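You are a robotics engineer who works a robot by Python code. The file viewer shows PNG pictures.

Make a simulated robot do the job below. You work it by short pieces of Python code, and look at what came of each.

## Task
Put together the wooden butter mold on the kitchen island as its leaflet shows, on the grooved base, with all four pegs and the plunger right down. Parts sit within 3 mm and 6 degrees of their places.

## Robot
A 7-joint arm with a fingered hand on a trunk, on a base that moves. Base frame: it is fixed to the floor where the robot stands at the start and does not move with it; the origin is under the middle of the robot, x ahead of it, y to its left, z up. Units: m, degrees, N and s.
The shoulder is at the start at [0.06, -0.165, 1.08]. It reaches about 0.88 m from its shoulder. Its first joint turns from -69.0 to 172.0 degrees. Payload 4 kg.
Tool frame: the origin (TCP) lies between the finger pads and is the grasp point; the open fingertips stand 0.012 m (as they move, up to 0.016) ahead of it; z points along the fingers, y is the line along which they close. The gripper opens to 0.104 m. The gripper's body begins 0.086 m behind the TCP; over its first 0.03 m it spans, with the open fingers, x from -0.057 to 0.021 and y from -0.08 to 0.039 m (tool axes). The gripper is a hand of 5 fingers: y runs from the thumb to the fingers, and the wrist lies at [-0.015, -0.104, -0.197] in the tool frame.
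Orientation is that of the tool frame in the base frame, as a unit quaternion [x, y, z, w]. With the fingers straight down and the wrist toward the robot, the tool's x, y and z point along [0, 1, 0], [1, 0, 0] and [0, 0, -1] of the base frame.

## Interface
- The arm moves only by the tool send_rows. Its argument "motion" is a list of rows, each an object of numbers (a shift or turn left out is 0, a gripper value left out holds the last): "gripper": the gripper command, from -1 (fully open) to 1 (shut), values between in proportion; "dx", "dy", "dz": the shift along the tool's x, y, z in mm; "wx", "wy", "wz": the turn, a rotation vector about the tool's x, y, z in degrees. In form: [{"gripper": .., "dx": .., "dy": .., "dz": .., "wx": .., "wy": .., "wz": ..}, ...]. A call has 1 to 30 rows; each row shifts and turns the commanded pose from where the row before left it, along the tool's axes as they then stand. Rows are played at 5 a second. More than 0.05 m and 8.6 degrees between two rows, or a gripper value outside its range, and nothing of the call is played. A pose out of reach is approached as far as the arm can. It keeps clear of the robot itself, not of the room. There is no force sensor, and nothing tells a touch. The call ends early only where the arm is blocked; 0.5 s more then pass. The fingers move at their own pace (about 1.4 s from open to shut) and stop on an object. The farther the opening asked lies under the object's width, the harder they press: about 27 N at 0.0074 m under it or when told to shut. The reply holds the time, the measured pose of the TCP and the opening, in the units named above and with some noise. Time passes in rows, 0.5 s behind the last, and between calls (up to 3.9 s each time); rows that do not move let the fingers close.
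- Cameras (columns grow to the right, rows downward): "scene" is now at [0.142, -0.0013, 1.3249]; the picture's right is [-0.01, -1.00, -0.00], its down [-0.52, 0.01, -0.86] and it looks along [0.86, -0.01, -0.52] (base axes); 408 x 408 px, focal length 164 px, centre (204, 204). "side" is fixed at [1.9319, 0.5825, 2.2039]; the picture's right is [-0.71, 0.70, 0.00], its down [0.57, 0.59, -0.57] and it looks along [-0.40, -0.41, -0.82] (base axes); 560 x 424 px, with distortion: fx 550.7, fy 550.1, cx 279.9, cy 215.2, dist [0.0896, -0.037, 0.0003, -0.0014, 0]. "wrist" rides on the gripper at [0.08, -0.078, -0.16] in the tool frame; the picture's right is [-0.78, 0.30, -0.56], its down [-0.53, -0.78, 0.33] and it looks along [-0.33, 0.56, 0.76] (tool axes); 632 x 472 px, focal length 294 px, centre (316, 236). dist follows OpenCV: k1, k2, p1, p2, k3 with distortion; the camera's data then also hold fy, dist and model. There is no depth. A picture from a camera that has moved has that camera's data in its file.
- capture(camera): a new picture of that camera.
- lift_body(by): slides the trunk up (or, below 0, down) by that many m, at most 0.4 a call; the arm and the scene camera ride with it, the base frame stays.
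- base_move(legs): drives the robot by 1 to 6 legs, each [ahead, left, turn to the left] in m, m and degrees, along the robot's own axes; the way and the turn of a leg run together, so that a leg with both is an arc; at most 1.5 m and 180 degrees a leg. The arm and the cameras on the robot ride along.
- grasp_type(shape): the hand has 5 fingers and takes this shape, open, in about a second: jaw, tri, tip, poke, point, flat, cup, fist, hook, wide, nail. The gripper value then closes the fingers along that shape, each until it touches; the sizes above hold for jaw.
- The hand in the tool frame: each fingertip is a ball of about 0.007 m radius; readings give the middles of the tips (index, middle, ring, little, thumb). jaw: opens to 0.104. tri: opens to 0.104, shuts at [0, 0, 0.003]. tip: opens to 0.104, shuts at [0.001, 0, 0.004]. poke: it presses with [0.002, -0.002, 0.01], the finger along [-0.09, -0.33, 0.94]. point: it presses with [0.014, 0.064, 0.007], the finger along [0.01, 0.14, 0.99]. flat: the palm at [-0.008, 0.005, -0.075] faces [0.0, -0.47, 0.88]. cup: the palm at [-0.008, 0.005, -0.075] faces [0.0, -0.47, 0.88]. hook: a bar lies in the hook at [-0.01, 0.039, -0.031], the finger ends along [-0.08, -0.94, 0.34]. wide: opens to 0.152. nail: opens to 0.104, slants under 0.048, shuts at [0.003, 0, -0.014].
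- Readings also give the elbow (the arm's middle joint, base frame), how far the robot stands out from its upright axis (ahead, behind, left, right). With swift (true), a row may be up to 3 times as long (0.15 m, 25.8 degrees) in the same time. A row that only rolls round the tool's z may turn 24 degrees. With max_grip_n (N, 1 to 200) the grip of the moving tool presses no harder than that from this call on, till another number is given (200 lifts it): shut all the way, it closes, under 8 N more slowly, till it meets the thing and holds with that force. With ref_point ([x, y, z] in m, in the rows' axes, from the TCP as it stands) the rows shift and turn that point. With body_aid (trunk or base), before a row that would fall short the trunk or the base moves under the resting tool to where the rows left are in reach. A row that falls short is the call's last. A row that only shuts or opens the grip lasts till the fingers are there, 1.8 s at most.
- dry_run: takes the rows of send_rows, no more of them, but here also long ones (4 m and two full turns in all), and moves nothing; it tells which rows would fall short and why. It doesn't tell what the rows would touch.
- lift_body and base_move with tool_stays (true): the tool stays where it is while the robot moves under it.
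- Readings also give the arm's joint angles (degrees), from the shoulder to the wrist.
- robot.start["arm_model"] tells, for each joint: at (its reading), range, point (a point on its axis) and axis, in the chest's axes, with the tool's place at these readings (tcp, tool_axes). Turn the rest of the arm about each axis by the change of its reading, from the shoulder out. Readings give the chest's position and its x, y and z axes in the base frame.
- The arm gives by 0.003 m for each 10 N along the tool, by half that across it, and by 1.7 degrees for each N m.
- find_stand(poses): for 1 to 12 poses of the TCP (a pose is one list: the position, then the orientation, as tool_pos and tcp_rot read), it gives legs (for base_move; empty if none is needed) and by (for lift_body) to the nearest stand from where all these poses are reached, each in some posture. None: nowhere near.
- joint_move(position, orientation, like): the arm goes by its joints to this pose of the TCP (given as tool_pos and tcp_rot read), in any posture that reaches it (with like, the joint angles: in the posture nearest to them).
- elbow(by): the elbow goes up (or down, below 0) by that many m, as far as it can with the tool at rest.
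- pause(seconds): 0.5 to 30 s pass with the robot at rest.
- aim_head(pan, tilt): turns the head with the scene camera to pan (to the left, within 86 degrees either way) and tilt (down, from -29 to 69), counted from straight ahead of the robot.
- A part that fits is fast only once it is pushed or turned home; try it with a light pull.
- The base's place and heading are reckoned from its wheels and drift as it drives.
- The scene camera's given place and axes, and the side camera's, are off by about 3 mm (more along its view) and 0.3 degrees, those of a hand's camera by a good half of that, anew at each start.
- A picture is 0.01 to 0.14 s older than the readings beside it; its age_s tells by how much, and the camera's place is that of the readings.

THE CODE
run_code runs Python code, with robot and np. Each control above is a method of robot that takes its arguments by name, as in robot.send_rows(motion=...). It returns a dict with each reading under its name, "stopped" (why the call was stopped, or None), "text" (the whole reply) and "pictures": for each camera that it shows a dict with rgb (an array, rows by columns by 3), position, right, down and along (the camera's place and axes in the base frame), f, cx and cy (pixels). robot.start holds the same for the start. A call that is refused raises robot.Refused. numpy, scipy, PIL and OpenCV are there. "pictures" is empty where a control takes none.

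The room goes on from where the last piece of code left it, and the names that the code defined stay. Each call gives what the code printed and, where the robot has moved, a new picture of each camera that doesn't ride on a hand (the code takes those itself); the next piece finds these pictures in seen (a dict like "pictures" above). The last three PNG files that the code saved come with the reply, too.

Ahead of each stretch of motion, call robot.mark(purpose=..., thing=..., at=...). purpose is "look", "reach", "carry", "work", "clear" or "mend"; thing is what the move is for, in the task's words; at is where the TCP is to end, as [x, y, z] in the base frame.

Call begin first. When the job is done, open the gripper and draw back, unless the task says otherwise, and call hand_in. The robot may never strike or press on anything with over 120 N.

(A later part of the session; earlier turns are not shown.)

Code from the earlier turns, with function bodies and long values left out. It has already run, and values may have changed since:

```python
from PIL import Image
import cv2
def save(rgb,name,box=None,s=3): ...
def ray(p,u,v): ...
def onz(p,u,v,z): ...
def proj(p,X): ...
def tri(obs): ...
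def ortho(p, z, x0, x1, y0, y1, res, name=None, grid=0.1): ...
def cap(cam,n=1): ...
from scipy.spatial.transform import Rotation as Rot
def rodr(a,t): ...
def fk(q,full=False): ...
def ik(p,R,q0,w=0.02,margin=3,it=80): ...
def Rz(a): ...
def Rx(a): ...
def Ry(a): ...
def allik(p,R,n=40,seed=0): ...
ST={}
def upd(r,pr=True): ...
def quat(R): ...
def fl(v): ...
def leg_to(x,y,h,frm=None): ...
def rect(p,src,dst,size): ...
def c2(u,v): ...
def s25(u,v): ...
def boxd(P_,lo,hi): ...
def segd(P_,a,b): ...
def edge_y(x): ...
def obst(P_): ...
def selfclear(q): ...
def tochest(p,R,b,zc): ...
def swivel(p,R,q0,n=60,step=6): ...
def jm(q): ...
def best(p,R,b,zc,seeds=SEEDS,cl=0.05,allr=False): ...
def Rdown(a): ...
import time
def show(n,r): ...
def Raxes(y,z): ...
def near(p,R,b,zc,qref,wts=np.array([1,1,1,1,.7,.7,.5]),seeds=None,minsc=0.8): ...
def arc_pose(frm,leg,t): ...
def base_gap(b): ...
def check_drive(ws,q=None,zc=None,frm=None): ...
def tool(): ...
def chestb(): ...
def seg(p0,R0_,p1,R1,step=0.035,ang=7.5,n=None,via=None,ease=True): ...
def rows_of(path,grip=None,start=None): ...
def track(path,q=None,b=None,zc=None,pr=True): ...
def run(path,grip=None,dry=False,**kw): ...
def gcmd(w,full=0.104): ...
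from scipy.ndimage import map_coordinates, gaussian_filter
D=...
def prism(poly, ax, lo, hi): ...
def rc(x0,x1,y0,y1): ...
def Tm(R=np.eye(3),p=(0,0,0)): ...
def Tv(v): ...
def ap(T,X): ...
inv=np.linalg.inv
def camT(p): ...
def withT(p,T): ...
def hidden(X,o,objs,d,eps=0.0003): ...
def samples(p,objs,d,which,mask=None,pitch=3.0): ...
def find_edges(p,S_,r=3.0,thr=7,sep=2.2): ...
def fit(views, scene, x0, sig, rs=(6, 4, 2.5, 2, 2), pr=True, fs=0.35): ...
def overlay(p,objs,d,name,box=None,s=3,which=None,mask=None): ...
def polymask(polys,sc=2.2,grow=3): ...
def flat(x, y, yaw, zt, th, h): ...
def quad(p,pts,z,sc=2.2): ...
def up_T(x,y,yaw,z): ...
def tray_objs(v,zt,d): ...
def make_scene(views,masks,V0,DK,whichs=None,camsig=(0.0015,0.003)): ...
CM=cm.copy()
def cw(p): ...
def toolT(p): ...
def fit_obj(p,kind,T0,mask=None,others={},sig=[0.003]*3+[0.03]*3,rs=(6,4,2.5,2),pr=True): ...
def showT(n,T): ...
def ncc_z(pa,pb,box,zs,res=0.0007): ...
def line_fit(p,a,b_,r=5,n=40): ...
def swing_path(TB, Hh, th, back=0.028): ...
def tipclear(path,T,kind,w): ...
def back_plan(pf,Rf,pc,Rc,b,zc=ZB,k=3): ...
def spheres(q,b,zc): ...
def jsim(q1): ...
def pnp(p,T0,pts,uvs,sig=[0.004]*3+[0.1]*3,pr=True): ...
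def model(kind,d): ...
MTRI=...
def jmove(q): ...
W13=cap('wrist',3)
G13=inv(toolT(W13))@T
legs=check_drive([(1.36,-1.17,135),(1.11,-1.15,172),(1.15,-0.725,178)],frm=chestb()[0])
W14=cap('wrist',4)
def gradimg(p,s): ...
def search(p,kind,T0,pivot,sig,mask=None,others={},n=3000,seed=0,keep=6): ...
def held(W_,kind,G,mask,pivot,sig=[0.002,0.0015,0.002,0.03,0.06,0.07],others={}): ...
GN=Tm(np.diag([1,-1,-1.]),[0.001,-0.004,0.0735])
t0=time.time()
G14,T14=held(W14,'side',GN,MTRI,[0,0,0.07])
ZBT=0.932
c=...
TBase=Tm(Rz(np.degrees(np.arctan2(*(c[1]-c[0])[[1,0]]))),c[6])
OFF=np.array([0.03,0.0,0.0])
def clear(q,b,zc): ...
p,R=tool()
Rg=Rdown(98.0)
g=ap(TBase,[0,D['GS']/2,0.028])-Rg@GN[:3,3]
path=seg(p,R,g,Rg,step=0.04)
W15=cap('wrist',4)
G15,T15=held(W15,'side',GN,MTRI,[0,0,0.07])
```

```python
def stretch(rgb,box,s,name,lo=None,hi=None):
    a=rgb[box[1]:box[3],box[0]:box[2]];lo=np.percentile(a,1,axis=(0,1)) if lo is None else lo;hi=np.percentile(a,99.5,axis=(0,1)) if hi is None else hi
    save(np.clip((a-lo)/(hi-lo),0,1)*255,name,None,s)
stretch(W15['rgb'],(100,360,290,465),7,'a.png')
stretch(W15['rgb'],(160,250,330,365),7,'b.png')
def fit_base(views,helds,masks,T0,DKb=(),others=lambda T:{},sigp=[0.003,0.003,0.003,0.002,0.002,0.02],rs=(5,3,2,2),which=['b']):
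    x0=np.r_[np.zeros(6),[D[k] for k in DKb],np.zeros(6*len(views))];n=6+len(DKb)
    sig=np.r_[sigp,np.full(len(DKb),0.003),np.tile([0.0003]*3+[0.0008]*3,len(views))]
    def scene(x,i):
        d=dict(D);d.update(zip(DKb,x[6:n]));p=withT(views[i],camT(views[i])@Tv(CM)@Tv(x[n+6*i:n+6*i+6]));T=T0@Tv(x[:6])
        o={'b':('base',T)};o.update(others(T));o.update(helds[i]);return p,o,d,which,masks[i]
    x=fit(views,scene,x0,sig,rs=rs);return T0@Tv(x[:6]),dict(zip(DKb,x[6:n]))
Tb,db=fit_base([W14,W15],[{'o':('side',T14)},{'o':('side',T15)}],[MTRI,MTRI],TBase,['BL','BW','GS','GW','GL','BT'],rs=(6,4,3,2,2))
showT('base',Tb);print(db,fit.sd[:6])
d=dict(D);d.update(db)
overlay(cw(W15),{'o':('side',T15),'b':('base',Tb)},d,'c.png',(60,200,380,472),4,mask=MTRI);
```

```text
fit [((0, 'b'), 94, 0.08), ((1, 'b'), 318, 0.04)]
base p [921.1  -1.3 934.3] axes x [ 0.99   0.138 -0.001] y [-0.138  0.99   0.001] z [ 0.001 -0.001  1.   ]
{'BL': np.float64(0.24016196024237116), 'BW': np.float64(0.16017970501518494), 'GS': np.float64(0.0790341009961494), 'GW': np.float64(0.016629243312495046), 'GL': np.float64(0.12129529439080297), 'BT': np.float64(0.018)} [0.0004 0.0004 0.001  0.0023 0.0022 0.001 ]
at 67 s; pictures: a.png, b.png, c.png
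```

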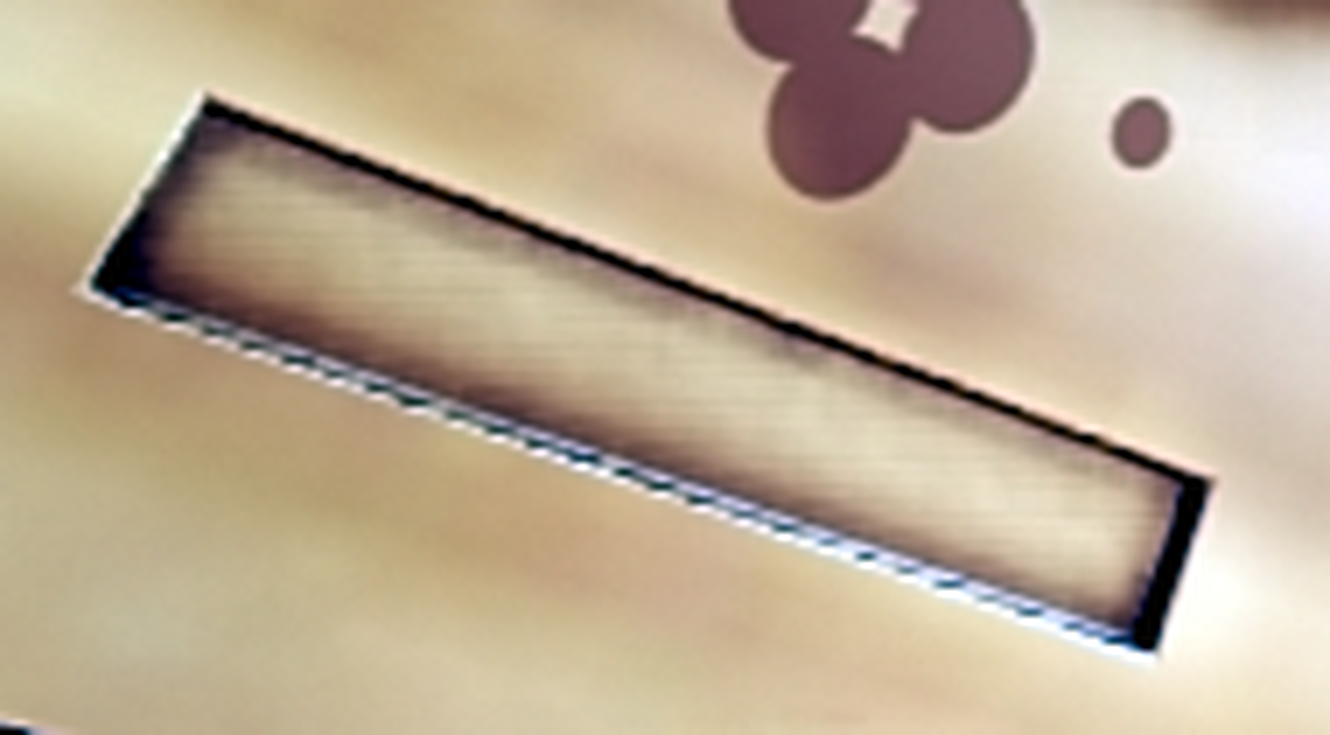

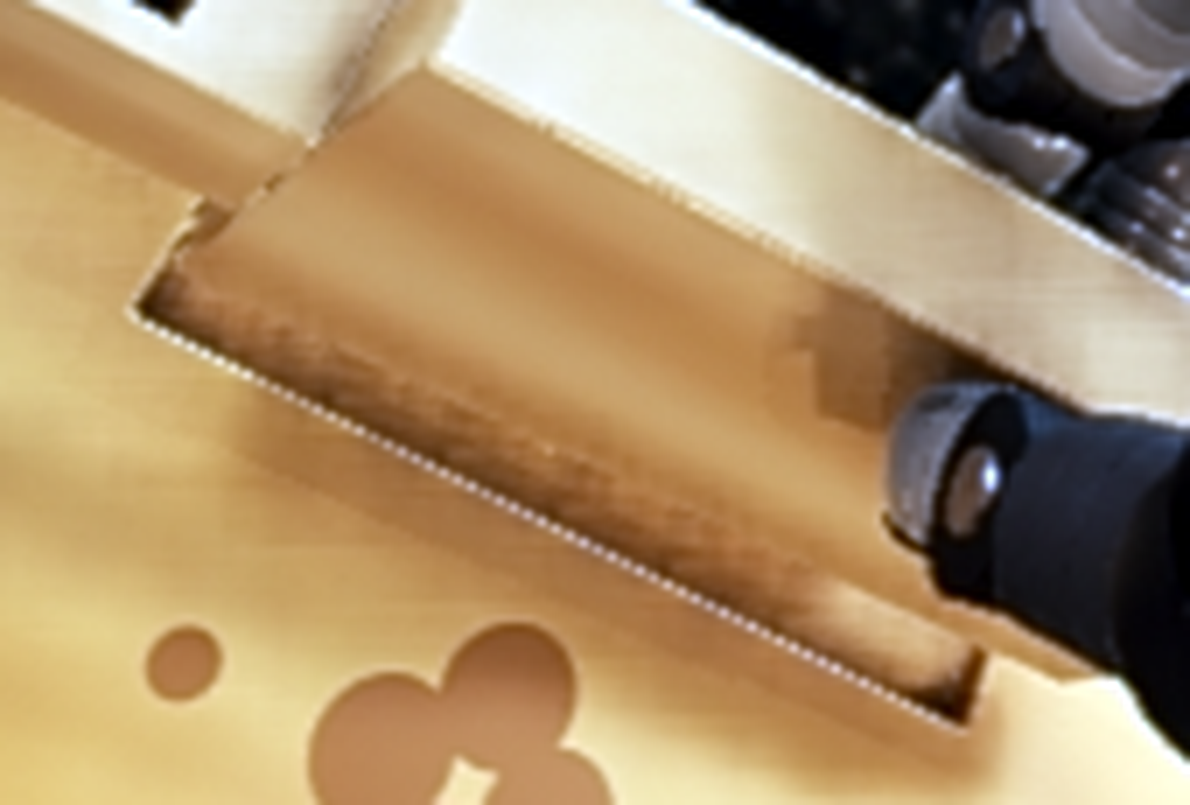

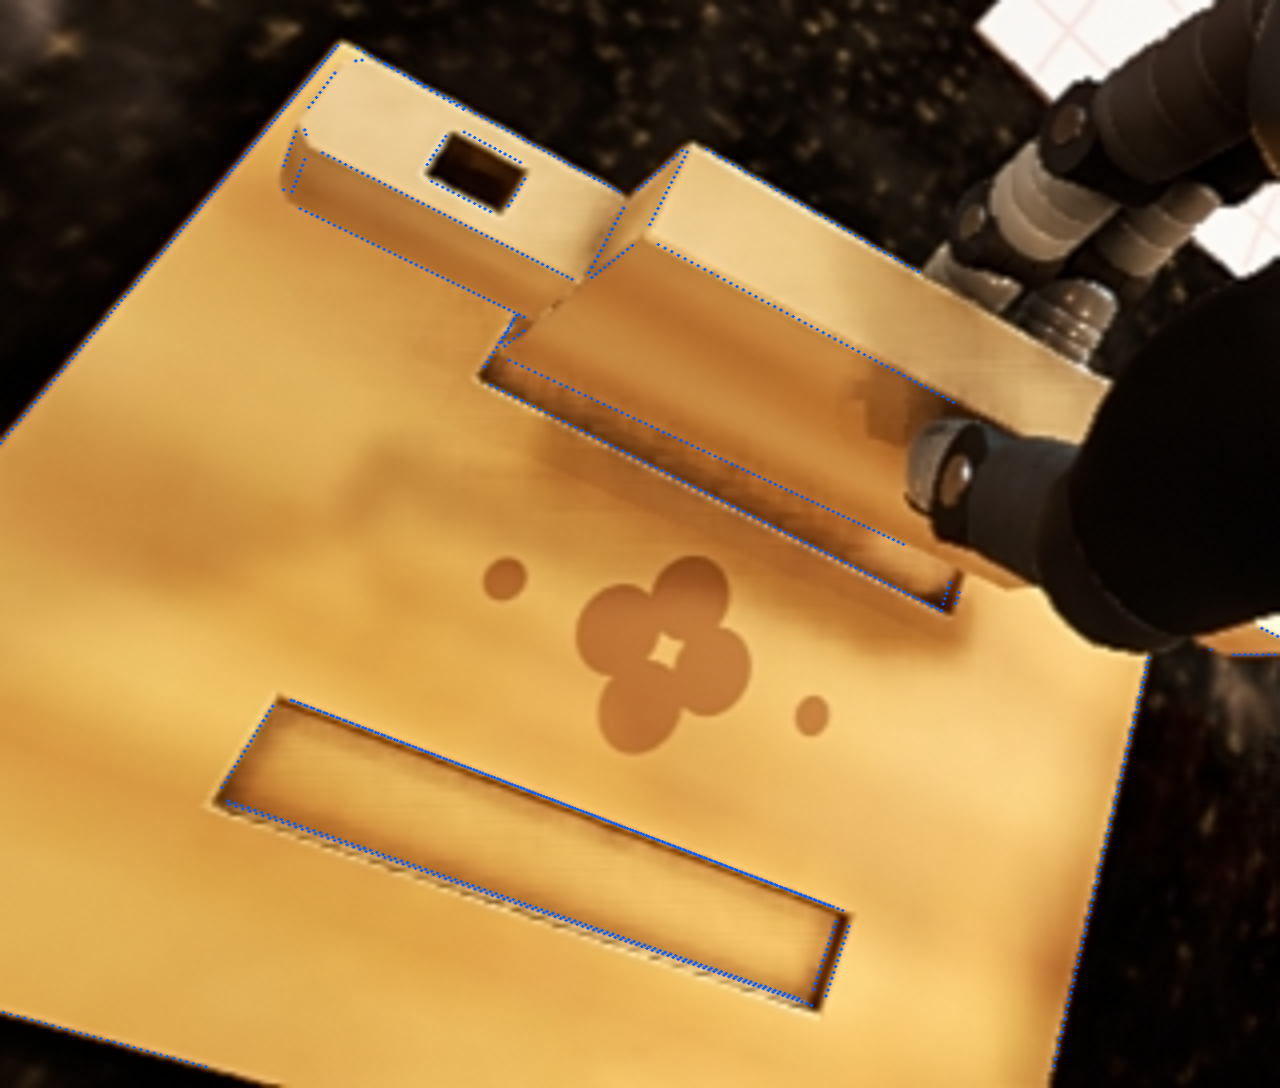

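```python
D.update(L=0.120,H=0.080,T=0.016,t0=0.027,t1=0.053,BL=0.24,BW=0.16,BT=0.02,GS=0.08,GW=0.0174,GL=0.1215)
vs=[W13,W14,W15];Ts=[toolT(W13)@G13,T14,T15];KS=['TL','t0','t1','h0','h1','hw','ch','T']
def scene(x,i):
    d=dict(D);d.update(zip(KS,x[18:]));return cw(vs[i]),{'o':('side',Ts[i]@Tv(x[6*i:6*i+6]))},d,['o'],MTRI
x=fit(vs,scene,np.r_[np.zeros(18),[D[k] for k in KS]],np.r_[np.tile([0.002]*3+[0.03]*3,3),[0.002]*len(KS)],rs=(2.5,2,1.5,1.5))
print({k:round(float(a)*1000,1) for k,a in zip(KS,x[18:])},fit.sd[12:18])
D.update({k:float(a) for k,a in zip(KS,x[18:]) if k not in('T','t0','t1')})
T15=fit_obj(cw(W15),'side',Ts[2]@Tv(x[12:18]),MTRI,rs=(2,1.5));G15=inv(toolT(W15))@T15;showT('G',G15)
Tb,_=fit_base([W14,W15],[{'o':('side',T14)},{'o':('side',T15)}],[MTRI,MTRI],Tb,rs=(2,2));showT('base',Tb)
def level(T):
    return Tm(Rz(np.degrees(np.arctan2(T[1,0],T[0,0]))),T[:3,3])
TBase=level(Tb)
def side_goal(sy,h): return TBase@Tm(Rz(180),[0,sy*D['GS']/2,h])
def rel(Tgoal,T):
    E=inv(Tgoal)@T;print('  part vs goal mm',np.round(E[:3,3]*1000,2),'deg',np.round(np.degrees(Rot.from_matrix(E[:3,:3]).as_rotvec()),2));return E
def move_part(W_,T,Tgoal,step=0.012,grip=None,**kw):
    # shift the tool by what takes the part from T to Tgoal
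    T0=toolT(W_);T1=Tgoal@inv(T)@T0;dT=inv(T0)@T1;p,R=tool();Tn=Tm(R,p)@dT
    return run(seg(p,R,Tn[:3,3],Tn[:3,:3],step=step,ang=4),grip=grip,**kw)
rel(side_goal(1,0.005),T15)
move_part(W15,T15,side_goal(1,0.005));print(ST['fingertips'])
W16=cap('wrist',4)
T16=fit_obj(cw(W16),'side',toolT(W16)@G15,MTRI,rs=(3,2,1.5));G16=inv(toolT(W16))@T16;showT('G',G16)
Tb,_=fit_base([W16],[{'o':('side',T16)}],[MTRI],TBase,sigp=[0.001]*3+[0.001,0.001,0.005],rs=(3,2,2));showT('base',Tb)
rel(side_goal(1,0.005),T16)
overlay(cw(W16),{'o':('side',T16),'b':('base',TBase)},D,'a.png',(100,190,420,440),4,mask=MTRI)
stretch(W16['rgb'],(160,250,330,365),7,'b.png')
```

```text
fit [((0, 'o'), 232, 0.1), ((1, 'o'), 206, 0.16), ((2, 'o'), 200, 0.13)]
{'TL': 44.0, 't0': 26.9, 't1': 53.2, 'h0': 15.1, 'h1': 26.7, 'hw': 7.6, 'ch': 2.9, 'T': 15.9} [0.0003 0.0003 0.0007 0.0026 0.0035 0.0014]
fit [((0, 'o'), 199, 0.15)]
G p [ 4.9 -6.3 72.9] axes x [ 0.998 -0.046 -0.03 ] y [-0.047 -0.999 -0.01 ] z [-0.029  0.012 -1.   ]
fit [((0, 'b'), 93, 0.08), ((1, 'b'), 327, 0.07)]
base p [921.   -1.1 934.5] axes x [ 0.99   0.139 -0.003] y [-0.139  0.99   0.001] z [ 0.003 -0.     1.   ]
  part vs goal mm [ 2.53  0.23 22.55] deg [ 0.67 -1.58  2.46]
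t 67.8 stop None pos [0.9173, 0.0434, 1.0111] rot [-0.049, 0.999, 0.007, 0.012] w 0.0081 q [16.5, 98.9, -72.6, 74.7, -122.7, 29.6, -79.7] base [1.1348, -0.7272, 178.2] chest [1.1368, -0.7168, 1.4095]
  err mm [-0.9 -1.4 -0. ] deg [0.01 0.26 0.06] elbow [1.0985, -0.2222, 1.4412]
[[0.0087, 0.0088, 0.004], [-0.0091, 0.0091, 0.0034], [-0.0247, -0.0046, -0.0645], [-0.0371, -0.0049, -0.0696], [-0.0013, -0.0171, 0.0032]]
fit [((0, 'o'), 196, 0.14)]
G p [ 4.7 -6.1 73.2] axes x [ 0.999 -0.04  -0.033] y [-0.04  -0.999 -0.012] z [-0.032  0.013 -0.999]
fit [((0, 'b'), 321, 0.05)]
base p [921.9   0.1 932.7] axes x [0.99 0.14 0.  ] y [-0.14  0.99  0.  ] z [-0. -0.  1.]
  part vs goal mm [-0.74 -1.85 -2.  ] deg [-0.13 -0.17 -0.12]
at 68 s; pictures: scene, side, a.png, b.png
```

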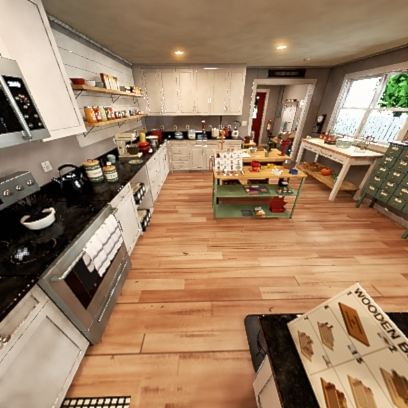

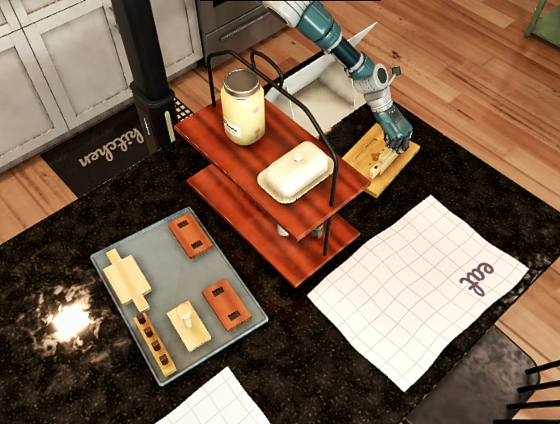

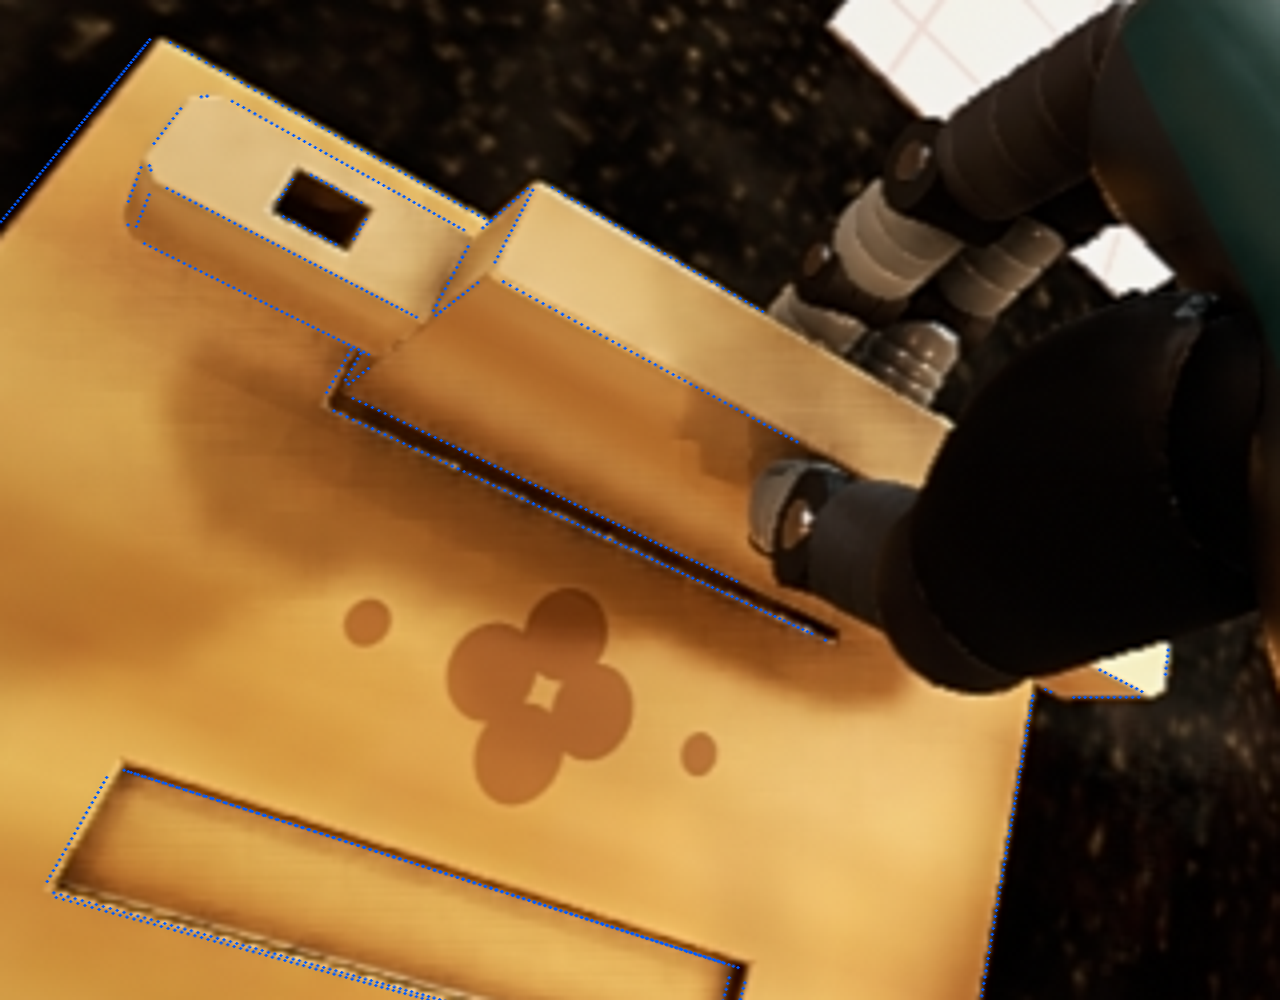

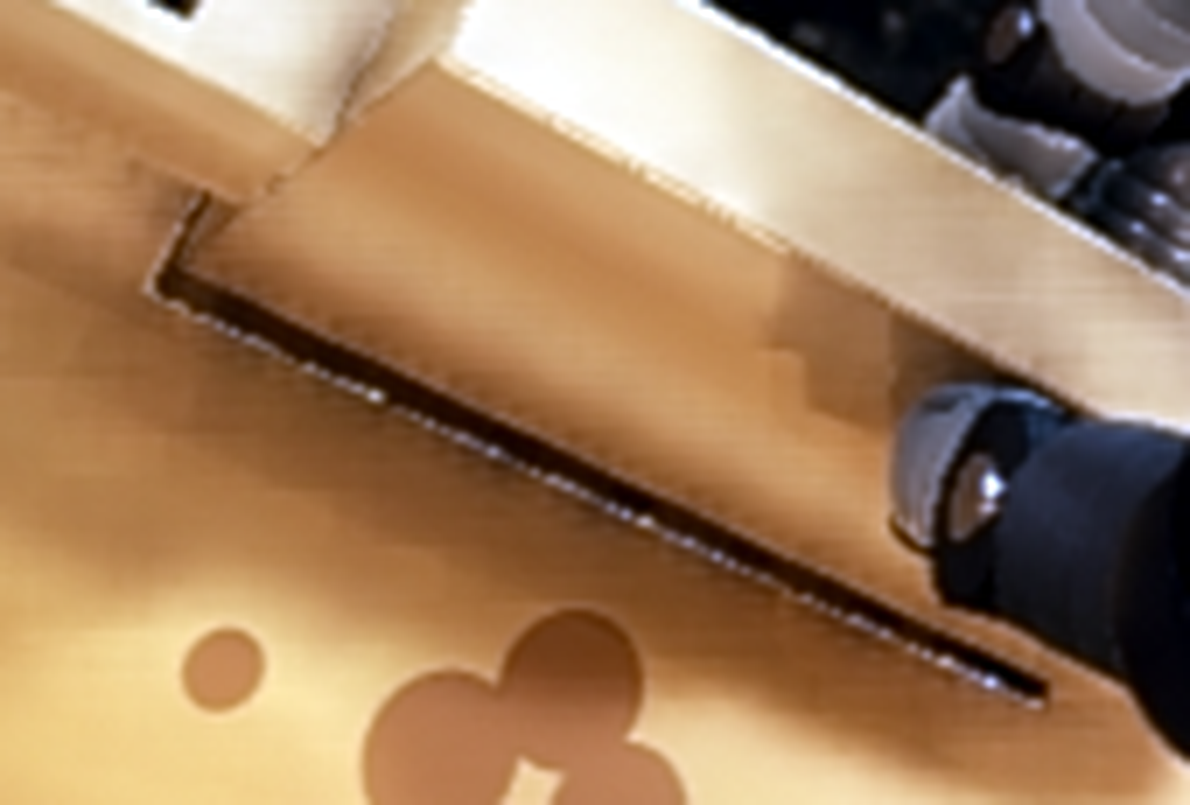

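```python
def look(kind,G,mask,parts=lambda T:{},which=['b'],n=4,rs=(3,2,1.5),srch=None):
    global TBase
    W_=cap('wrist',n);T=None;hd={}
    if kind:
        o={'b':('base',TBase)};o.update(parts(TBase))
        T=toolT(W_)@G
        if srch: T=search(cw(W_),kind,T,srch[0],srch[1],mask,o)
        T=fit_obj(cw(W_),kind,T,mask,o,sig=[0.001]*3+[0.02]*3,rs=rs);G=inv(toolT(W_))@T;hd={'o':(kind,T)}
        print('  G',np.round(G[:3,3]*1000,1),np.round(G[:3,0],3),np.round(G[:3,2],3))
    Tb,_=fit_base([W_],[hd],[mask],TBase,others=parts,which=which,sigp=[0.002]*3+[0.002,0.002,0.01],rs=(4,3,2,2))
    print('  base',np.round(Tb[:3,3]*1000,1),np.round(np.degrees(Rot.from_matrix(Tb[:3,:3]).as_rotvec()),2));TBase=Tb
    return W_,T,G
TBase=Tb
rel(side_goal(1,0.005),T16)
move_part(W16,T16,side_goal(1,0.0005),step=0.003)
W17,T17,G17=look('side',G16,MTRI)
rel(side_goal(1,0.0005),T17)
overlay(cw(W17),{'o':('side',T17),'b':('base',TBase)},D,'a.png',(100,190,420,440),4,mask=MTRI)
stretch(W17['rgb'],(160,250,330,365),7,'b.png')
```

```text
part vs goal mm [ 0.25 -0.79 -0.24] deg [-0.12 -0.17 -0.22]
t 68.7 stop None pos [0.9182, 0.0449, 1.0066] rot [-0.049, 0.999, 0.006, 0.018] w 0.0081 q [16.3, 98.3, -72.5, 74.2, -122.7, 30.0, -80.1] base [1.1348, -0.7272, 178.2] chest [1.1369, -0.717, 1.4095]
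  err mm [ 0.8  2.1 -0.2] deg [ 0.02 -0.51 -0.22] elbow [1.0946, -0.2212, 1.4396]
fit [((0, 'o'), 201, 0.16)]
  G [ 4.9 -6.  72.9] [ 0.998 -0.042 -0.036] [-0.036  0.01  -0.999]
fit [((0, 'b'), 319, 0.07)]
  base [920.3  -0.7 933.8] [-0.02  0.11  8.11]
  part vs goal mm [-0.73  0.36  0.07] deg [-0.03  0.06 -0.15]
at 69 s; pictures: scene, side, a.png, b.png
```

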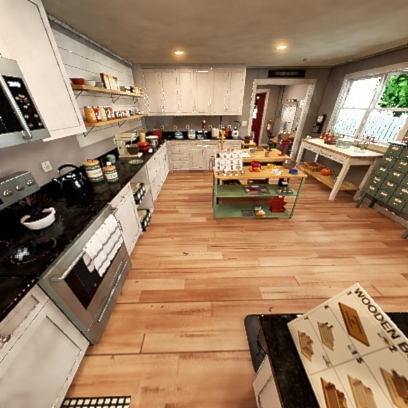

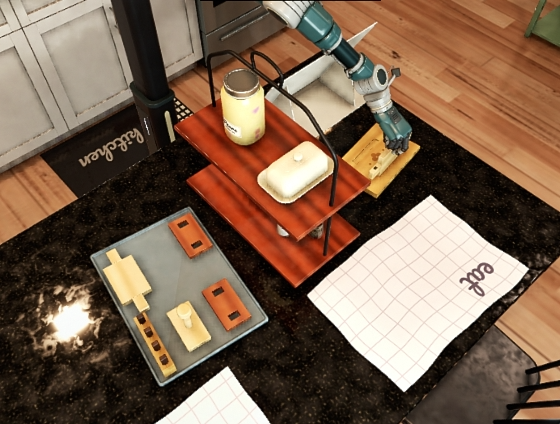

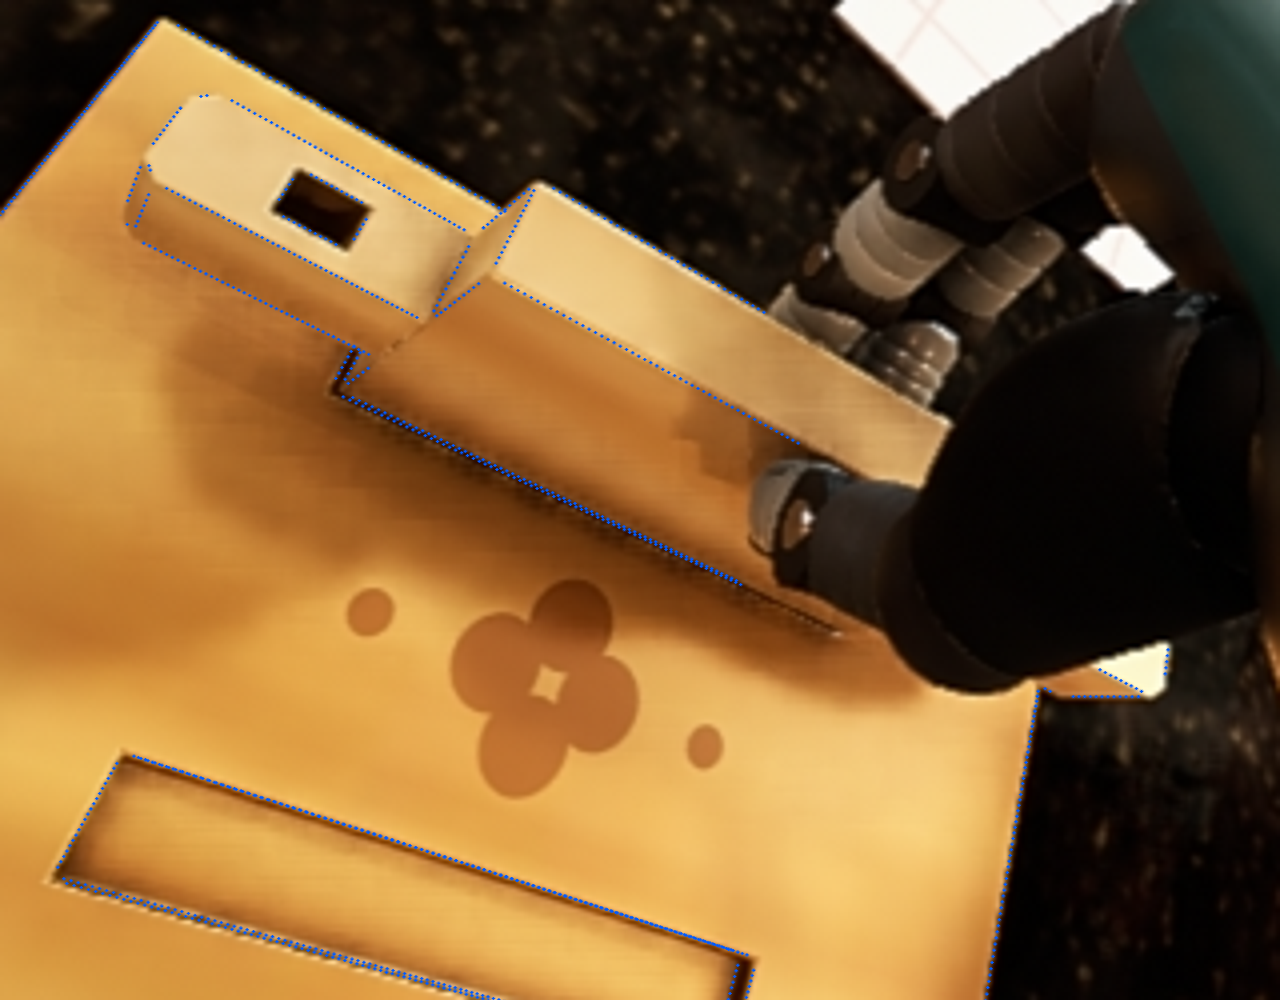

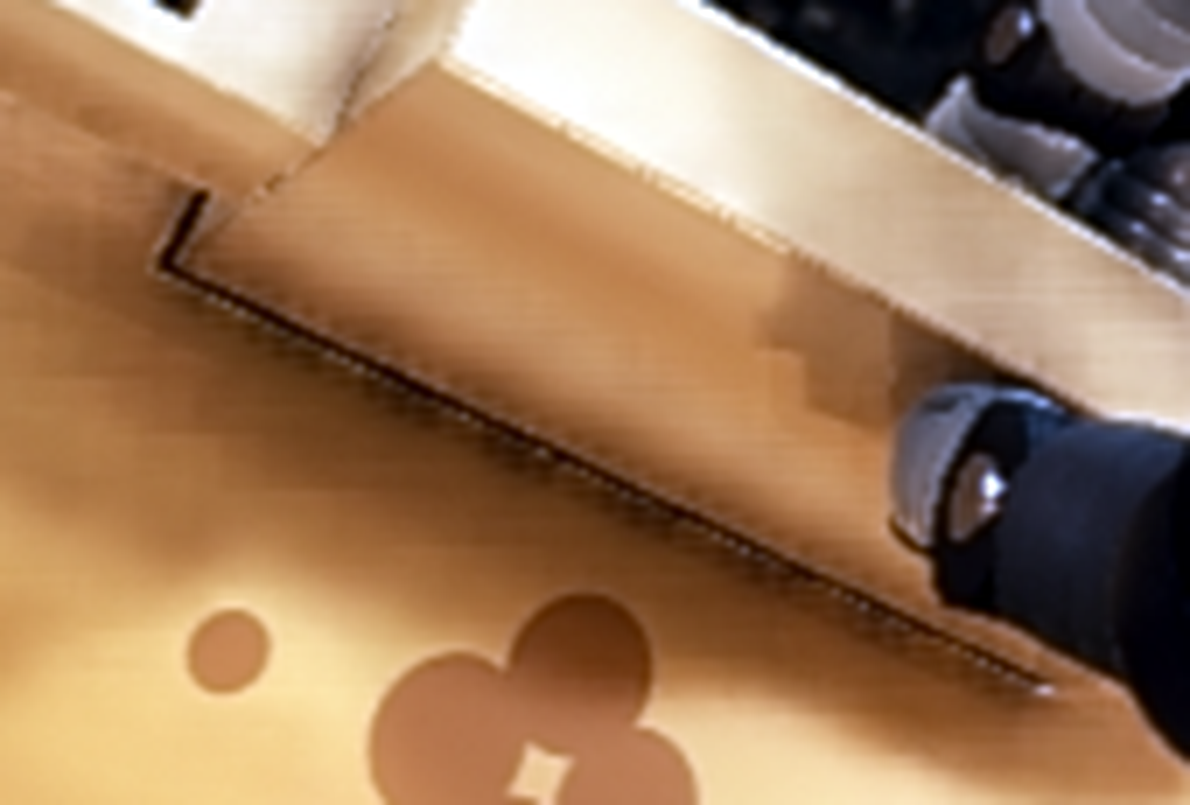

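```python
move_part(W17,T17,side_goal(1,-0.0068),step=0.003)
W18,T18,G18=look('side',G17,MTRI)
rel(side_goal(1,-0.006),T18)
overlay(cw(W18),{'o':('side',T18),'b':('base',TBase)},D,'a.png',(100,190,420,440),4,mask=MTRI)
stretch(W18['rgb'],(160,250,330,365),7,'b.png')
```

```text
t 69.9 stop None pos [0.918, 0.046, 1.0033] rot [-0.047, 0.999, 0.007, 0.016] w 0.0081 q [16.3, 97.5, -72.3, 73.1, -122.7, 29.9, -80.4] base [1.1348, -0.7272, 178.2] chest [1.1365, -0.7198, 1.4094]
  err mm [0.5 0.8 4.1] deg [ 0.15  0.18 -0.37] elbow [1.0938, -0.2203, 1.4368]
fit [((0, 'o'), 204, 0.17)]
  G [ 4.6 -8.7 72. ] [ 0.998 -0.058 -0.035] [-0.032  0.053 -0.998]
fit [((0, 'b'), 286, 0.05)]
  base [920.2   0.5 933.7] [-0.03  0.08  7.99]
  part vs goal mm [-0.11  1.3   5.53] deg [2.16 0.14 0.68]
at 70 s; pictures: scene, side, a.png, b.png
```

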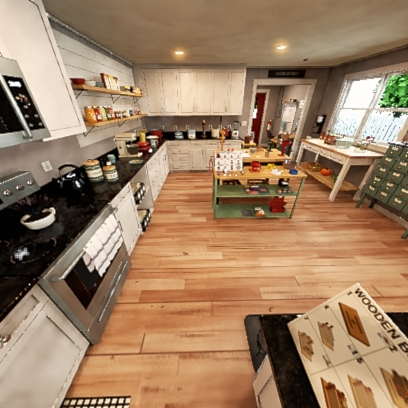

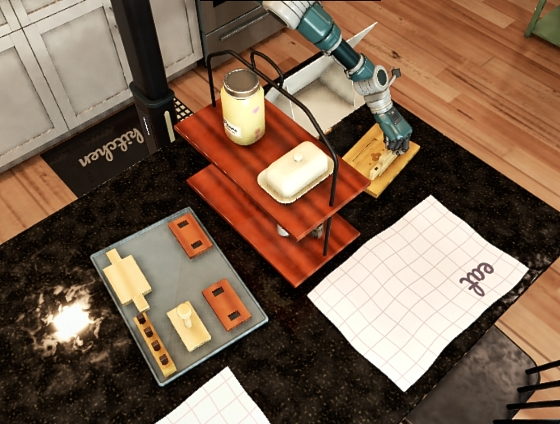

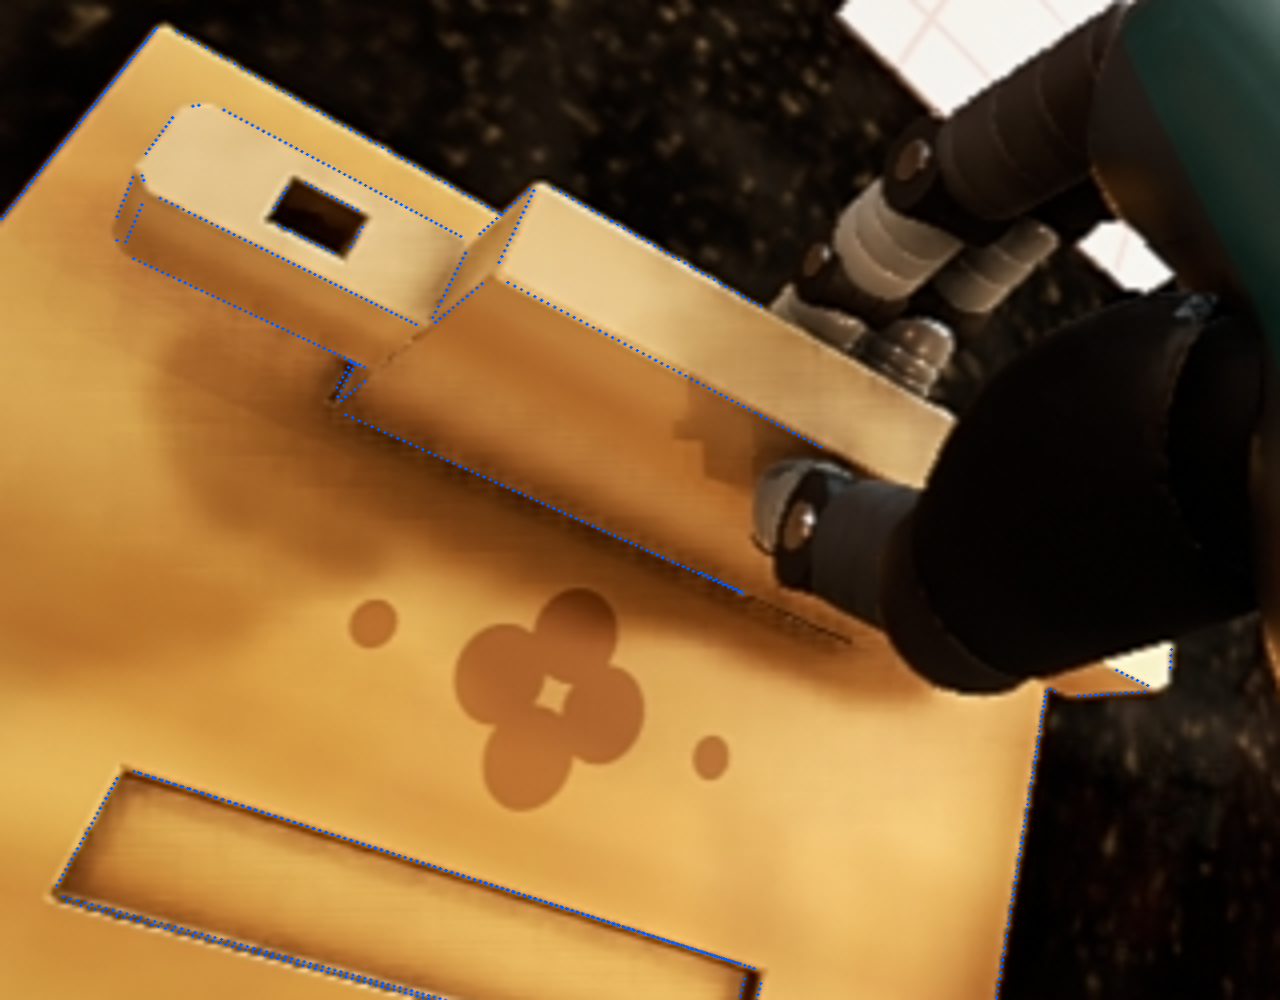

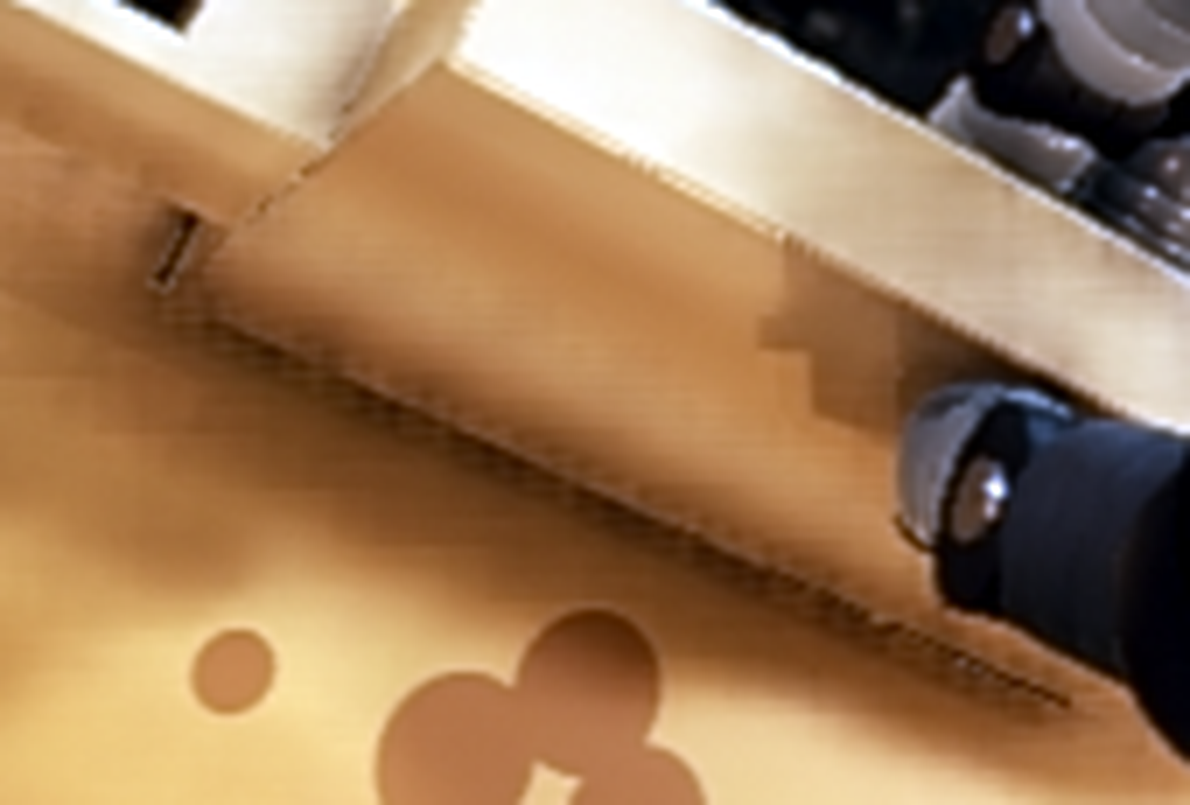

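```python
robot.mark(purpose='mend',thing='first side board',at=[0.917,0.046,1.0])
p,R=tool()
run(seg(p,R,p+[0,0.0005,0.0085],R,step=0.005))
W19,T19,G19=look('side',G17,MTRI,srch=([0,0,0.07],[0.001,0.001,0.001,0.03,0.02,0.02]))
rel(side_goal(1,0.0),T19)
stretch(W19['rgb'],(160,250,330,365),7,'b.png')
```

```text
t 70.8 stop None pos [0.9166, 0.0439, 1.0082] rot [-0.048, 0.999, 0.006, 0.018] w 0.0084 q [16.2, 98.4, -72.2, 74.1, -122.3, 30.1, -80.6] base [1.1348, -0.7272, 178.2] chest [1.1364, -0.7171, 1.4101]
  err mm [-1.4 -2.6 -3.6] deg [-0.11 -0.24  0.11] elbow [1.0968, -0.2207, 1.4414]
search 0.642
fit [((0, 'o'), 200, 0.19)]
  G [ 5.1 -7.5 72.8] [ 0.997 -0.066 -0.041] [-0.039  0.034 -0.999]
fit [((0, 'b'), 308, 0.05)]
  base [920.6  -0.1 934.5] [-0.01  0.08  8.09]
  part vs goal mm [-0.05  0.93  2.15] deg [ 1.26 -0.14  1.28]
at 71 s; pictures: scene, side, b.png
```

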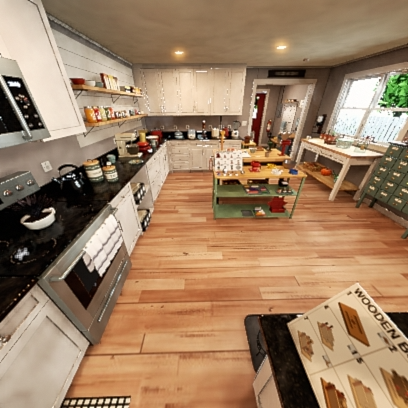

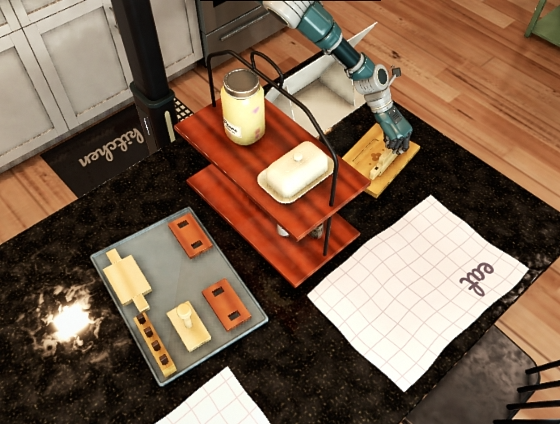

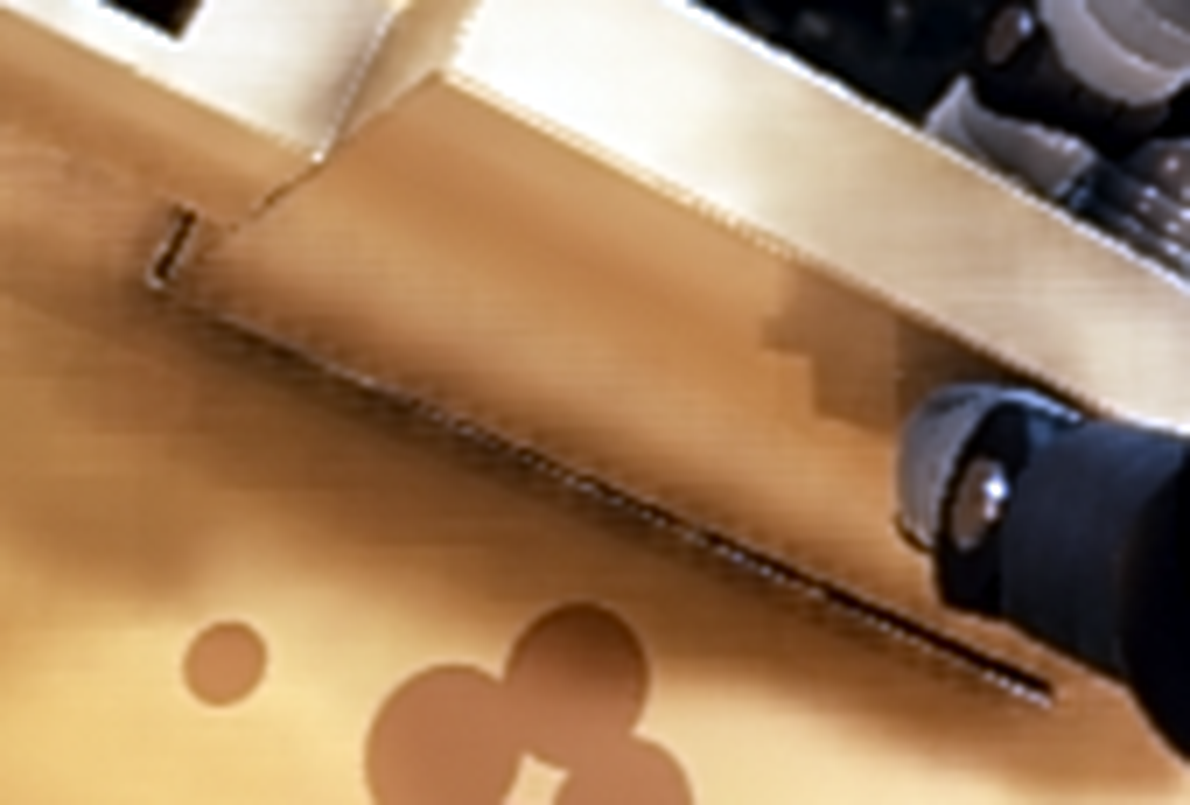

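```python
import matplotlib
matplotlib.use('Agg')
import matplotlib.pyplot as plt
def profile(p,T,A0,A1,across,rng_,n=40):
    s=np.arange(rng_[0],rng_[1],0.0001);out=0
    for t in np.linspace(0,1,n):
        X=ap(T,np.array(A0)+(np.array(A1)-np.array(A0))*t+s[:,None]*np.array(across));u=proj(p,X)-0.5
        out=out+map_coordinates(p['rgb'].mean(2),[u[:,1],u[:,0]],order=3,mode='nearest')/n
    return s*1000,out
fig,axs=plt.subplots(3,1,figsize=(13,12))
for W_,Th,nm in[(W15,T15,'15'),(W16,T16,'16'),(W17,T17,'17')]:
    Tb,_=fit_base([W_],[{'o':('side',Th)}],[MTRI],TBase,sigp=[0.002]*3+[0.002,0.002,0.01],rs=(4,3,2,2))
    axs[0].plot(*profile(cw(W_),Tb,[-0.04,-0.04,0],[0.04,-0.04,0],[0,1,0],(-0.013,0.013)),label=nm)
    axs[1].plot(*profile(cw(W_),Tb,[-0.04,0.04,0],[0.02,0.04,0],[0,1,0],(-0.013,0.003)),label=nm)
    s,a=profile(cw(W_),Tb,[-0.06,-0.045,0],[-0.06,-0.035,0],[-1,0,0],(-0.005,0.005));axs[2].plot(s,a,label=nm+' -x')
    s,a=profile(cw(W_),Tb,[0.06,-0.045,0],[0.06,-0.035,0],[1,0,0],(-0.005,0.005));axs[2].plot(s,a,'--',label=nm+' +x')
    print(ap(inv(Tb),cw(W_)['position']))
for a in axs: a.legend();a.grid();a.xaxis.set_major_locator(plt.MultipleLocator(1))
plt.tight_layout();plt.savefig('a.png',dpi=90)
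```

```text
Traceback (most recent call last):
  File "code50", line 2, in <module>
    import matplotlib
ModuleNotFoundError: No module named 'matplotlib'
at 71 s; pictures: none, as the robot has not moved
```

```python
def profile(p,T,A0,A1,across,rng_,n=40):
    s=np.arange(rng_[0],rng_[1],0.0001);out=0
    for t in np.linspace(0,1,n):
        X=ap(T,np.array(A0)+(np.array(A1)-np.array(A0))*t+s[:,None]*np.array(across));u=proj(p,X)-0.5
        out=out+map_coordinates(p['rgb'].mean(2),[u[:,1],u[:,0]],order=3,mode='nearest')/n
    return s*1000,out
def plot(curves,w=1200,h=300):
    im=np.full((h,w,3),255,np.uint8);x0=min(c[0].min() for c in curves);x1=max(c[0].max() for c in curves);y0=min(c[1].min() for c in curves);y1=max(c[1].max() for c in curves)
    X=lambda x:(x-x0)/(x1-x0)*(w-20)+10
    for g in np.arange(np.ceil(x0),x1): cv2.line(im,(int(X(g)),0),(int(X(g)),h-15),(215,215,215),1);cv2.putText(im,'%d'%g,(int(X(g))-8,h-3),0,0.4,(0,0,0),1)
    for c,col in zip(curves,[(255,0,0),(0,150,0),(0,0,255),(255,140,0),(0,200,200),(200,0,200)]):
        cv2.polylines(im,[np.int32(np.c_[X(c[0]),(h-25)-(c[1]-y0)/(y1-y0)*(h-35)])],False,col,1,cv2.LINE_AA)
    return im
cs=[[],[],[],[]]
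for W_,Th,nm in[(W15,T15,'15'),(W16,T16,'16'),(W17,T17,'17')]:
    Tb,_=fit_base([W_],[{'o':('side',Th)}],[MTRI],TBase,sigp=[0.002]*3+[0.002,0.002,0.01],rs=(4,3,2,2))
    cs[0].append(profile(cw(W_),Tb,[-0.04,-0.04,0],[0.04,-0.04,0],[0,1,0],(-0.013,0.013)))
    cs[1].append(profile(cw(W_),Tb,[-0.04,0.04,0],[0.02,0.04,0],[0,1,0],(-0.013,0.003)))
    cs[2].append(profile(cw(W_),Tb,[-0.06,-0.045,0],[-0.06,-0.035,0],[-1,0,0],(-0.005,0.005)))
    cs[3].append(profile(cw(W_),Tb,[0.06,-0.045,0],[0.06,-0.035,0],[1,0,0],(-0.005,0.005)))
    print(ap(inv(Tb),cw(W_)['position']))
Image.fromarray(np.vstack([plot(c) for c in cs])).save('a.png')
```

```text
fit [((0, 'b'), 322, 0.08)]
[-0.0797 -0.0318  0.2603]
fit [((0, 'b'), 321, 0.05)]
[-0.0866 -0.0314  0.2346]
fit [((0, 'b'), 319, 0.07)]
[-0.0872 -0.0316  0.2296]
at 71 s; pictures: a.png
```

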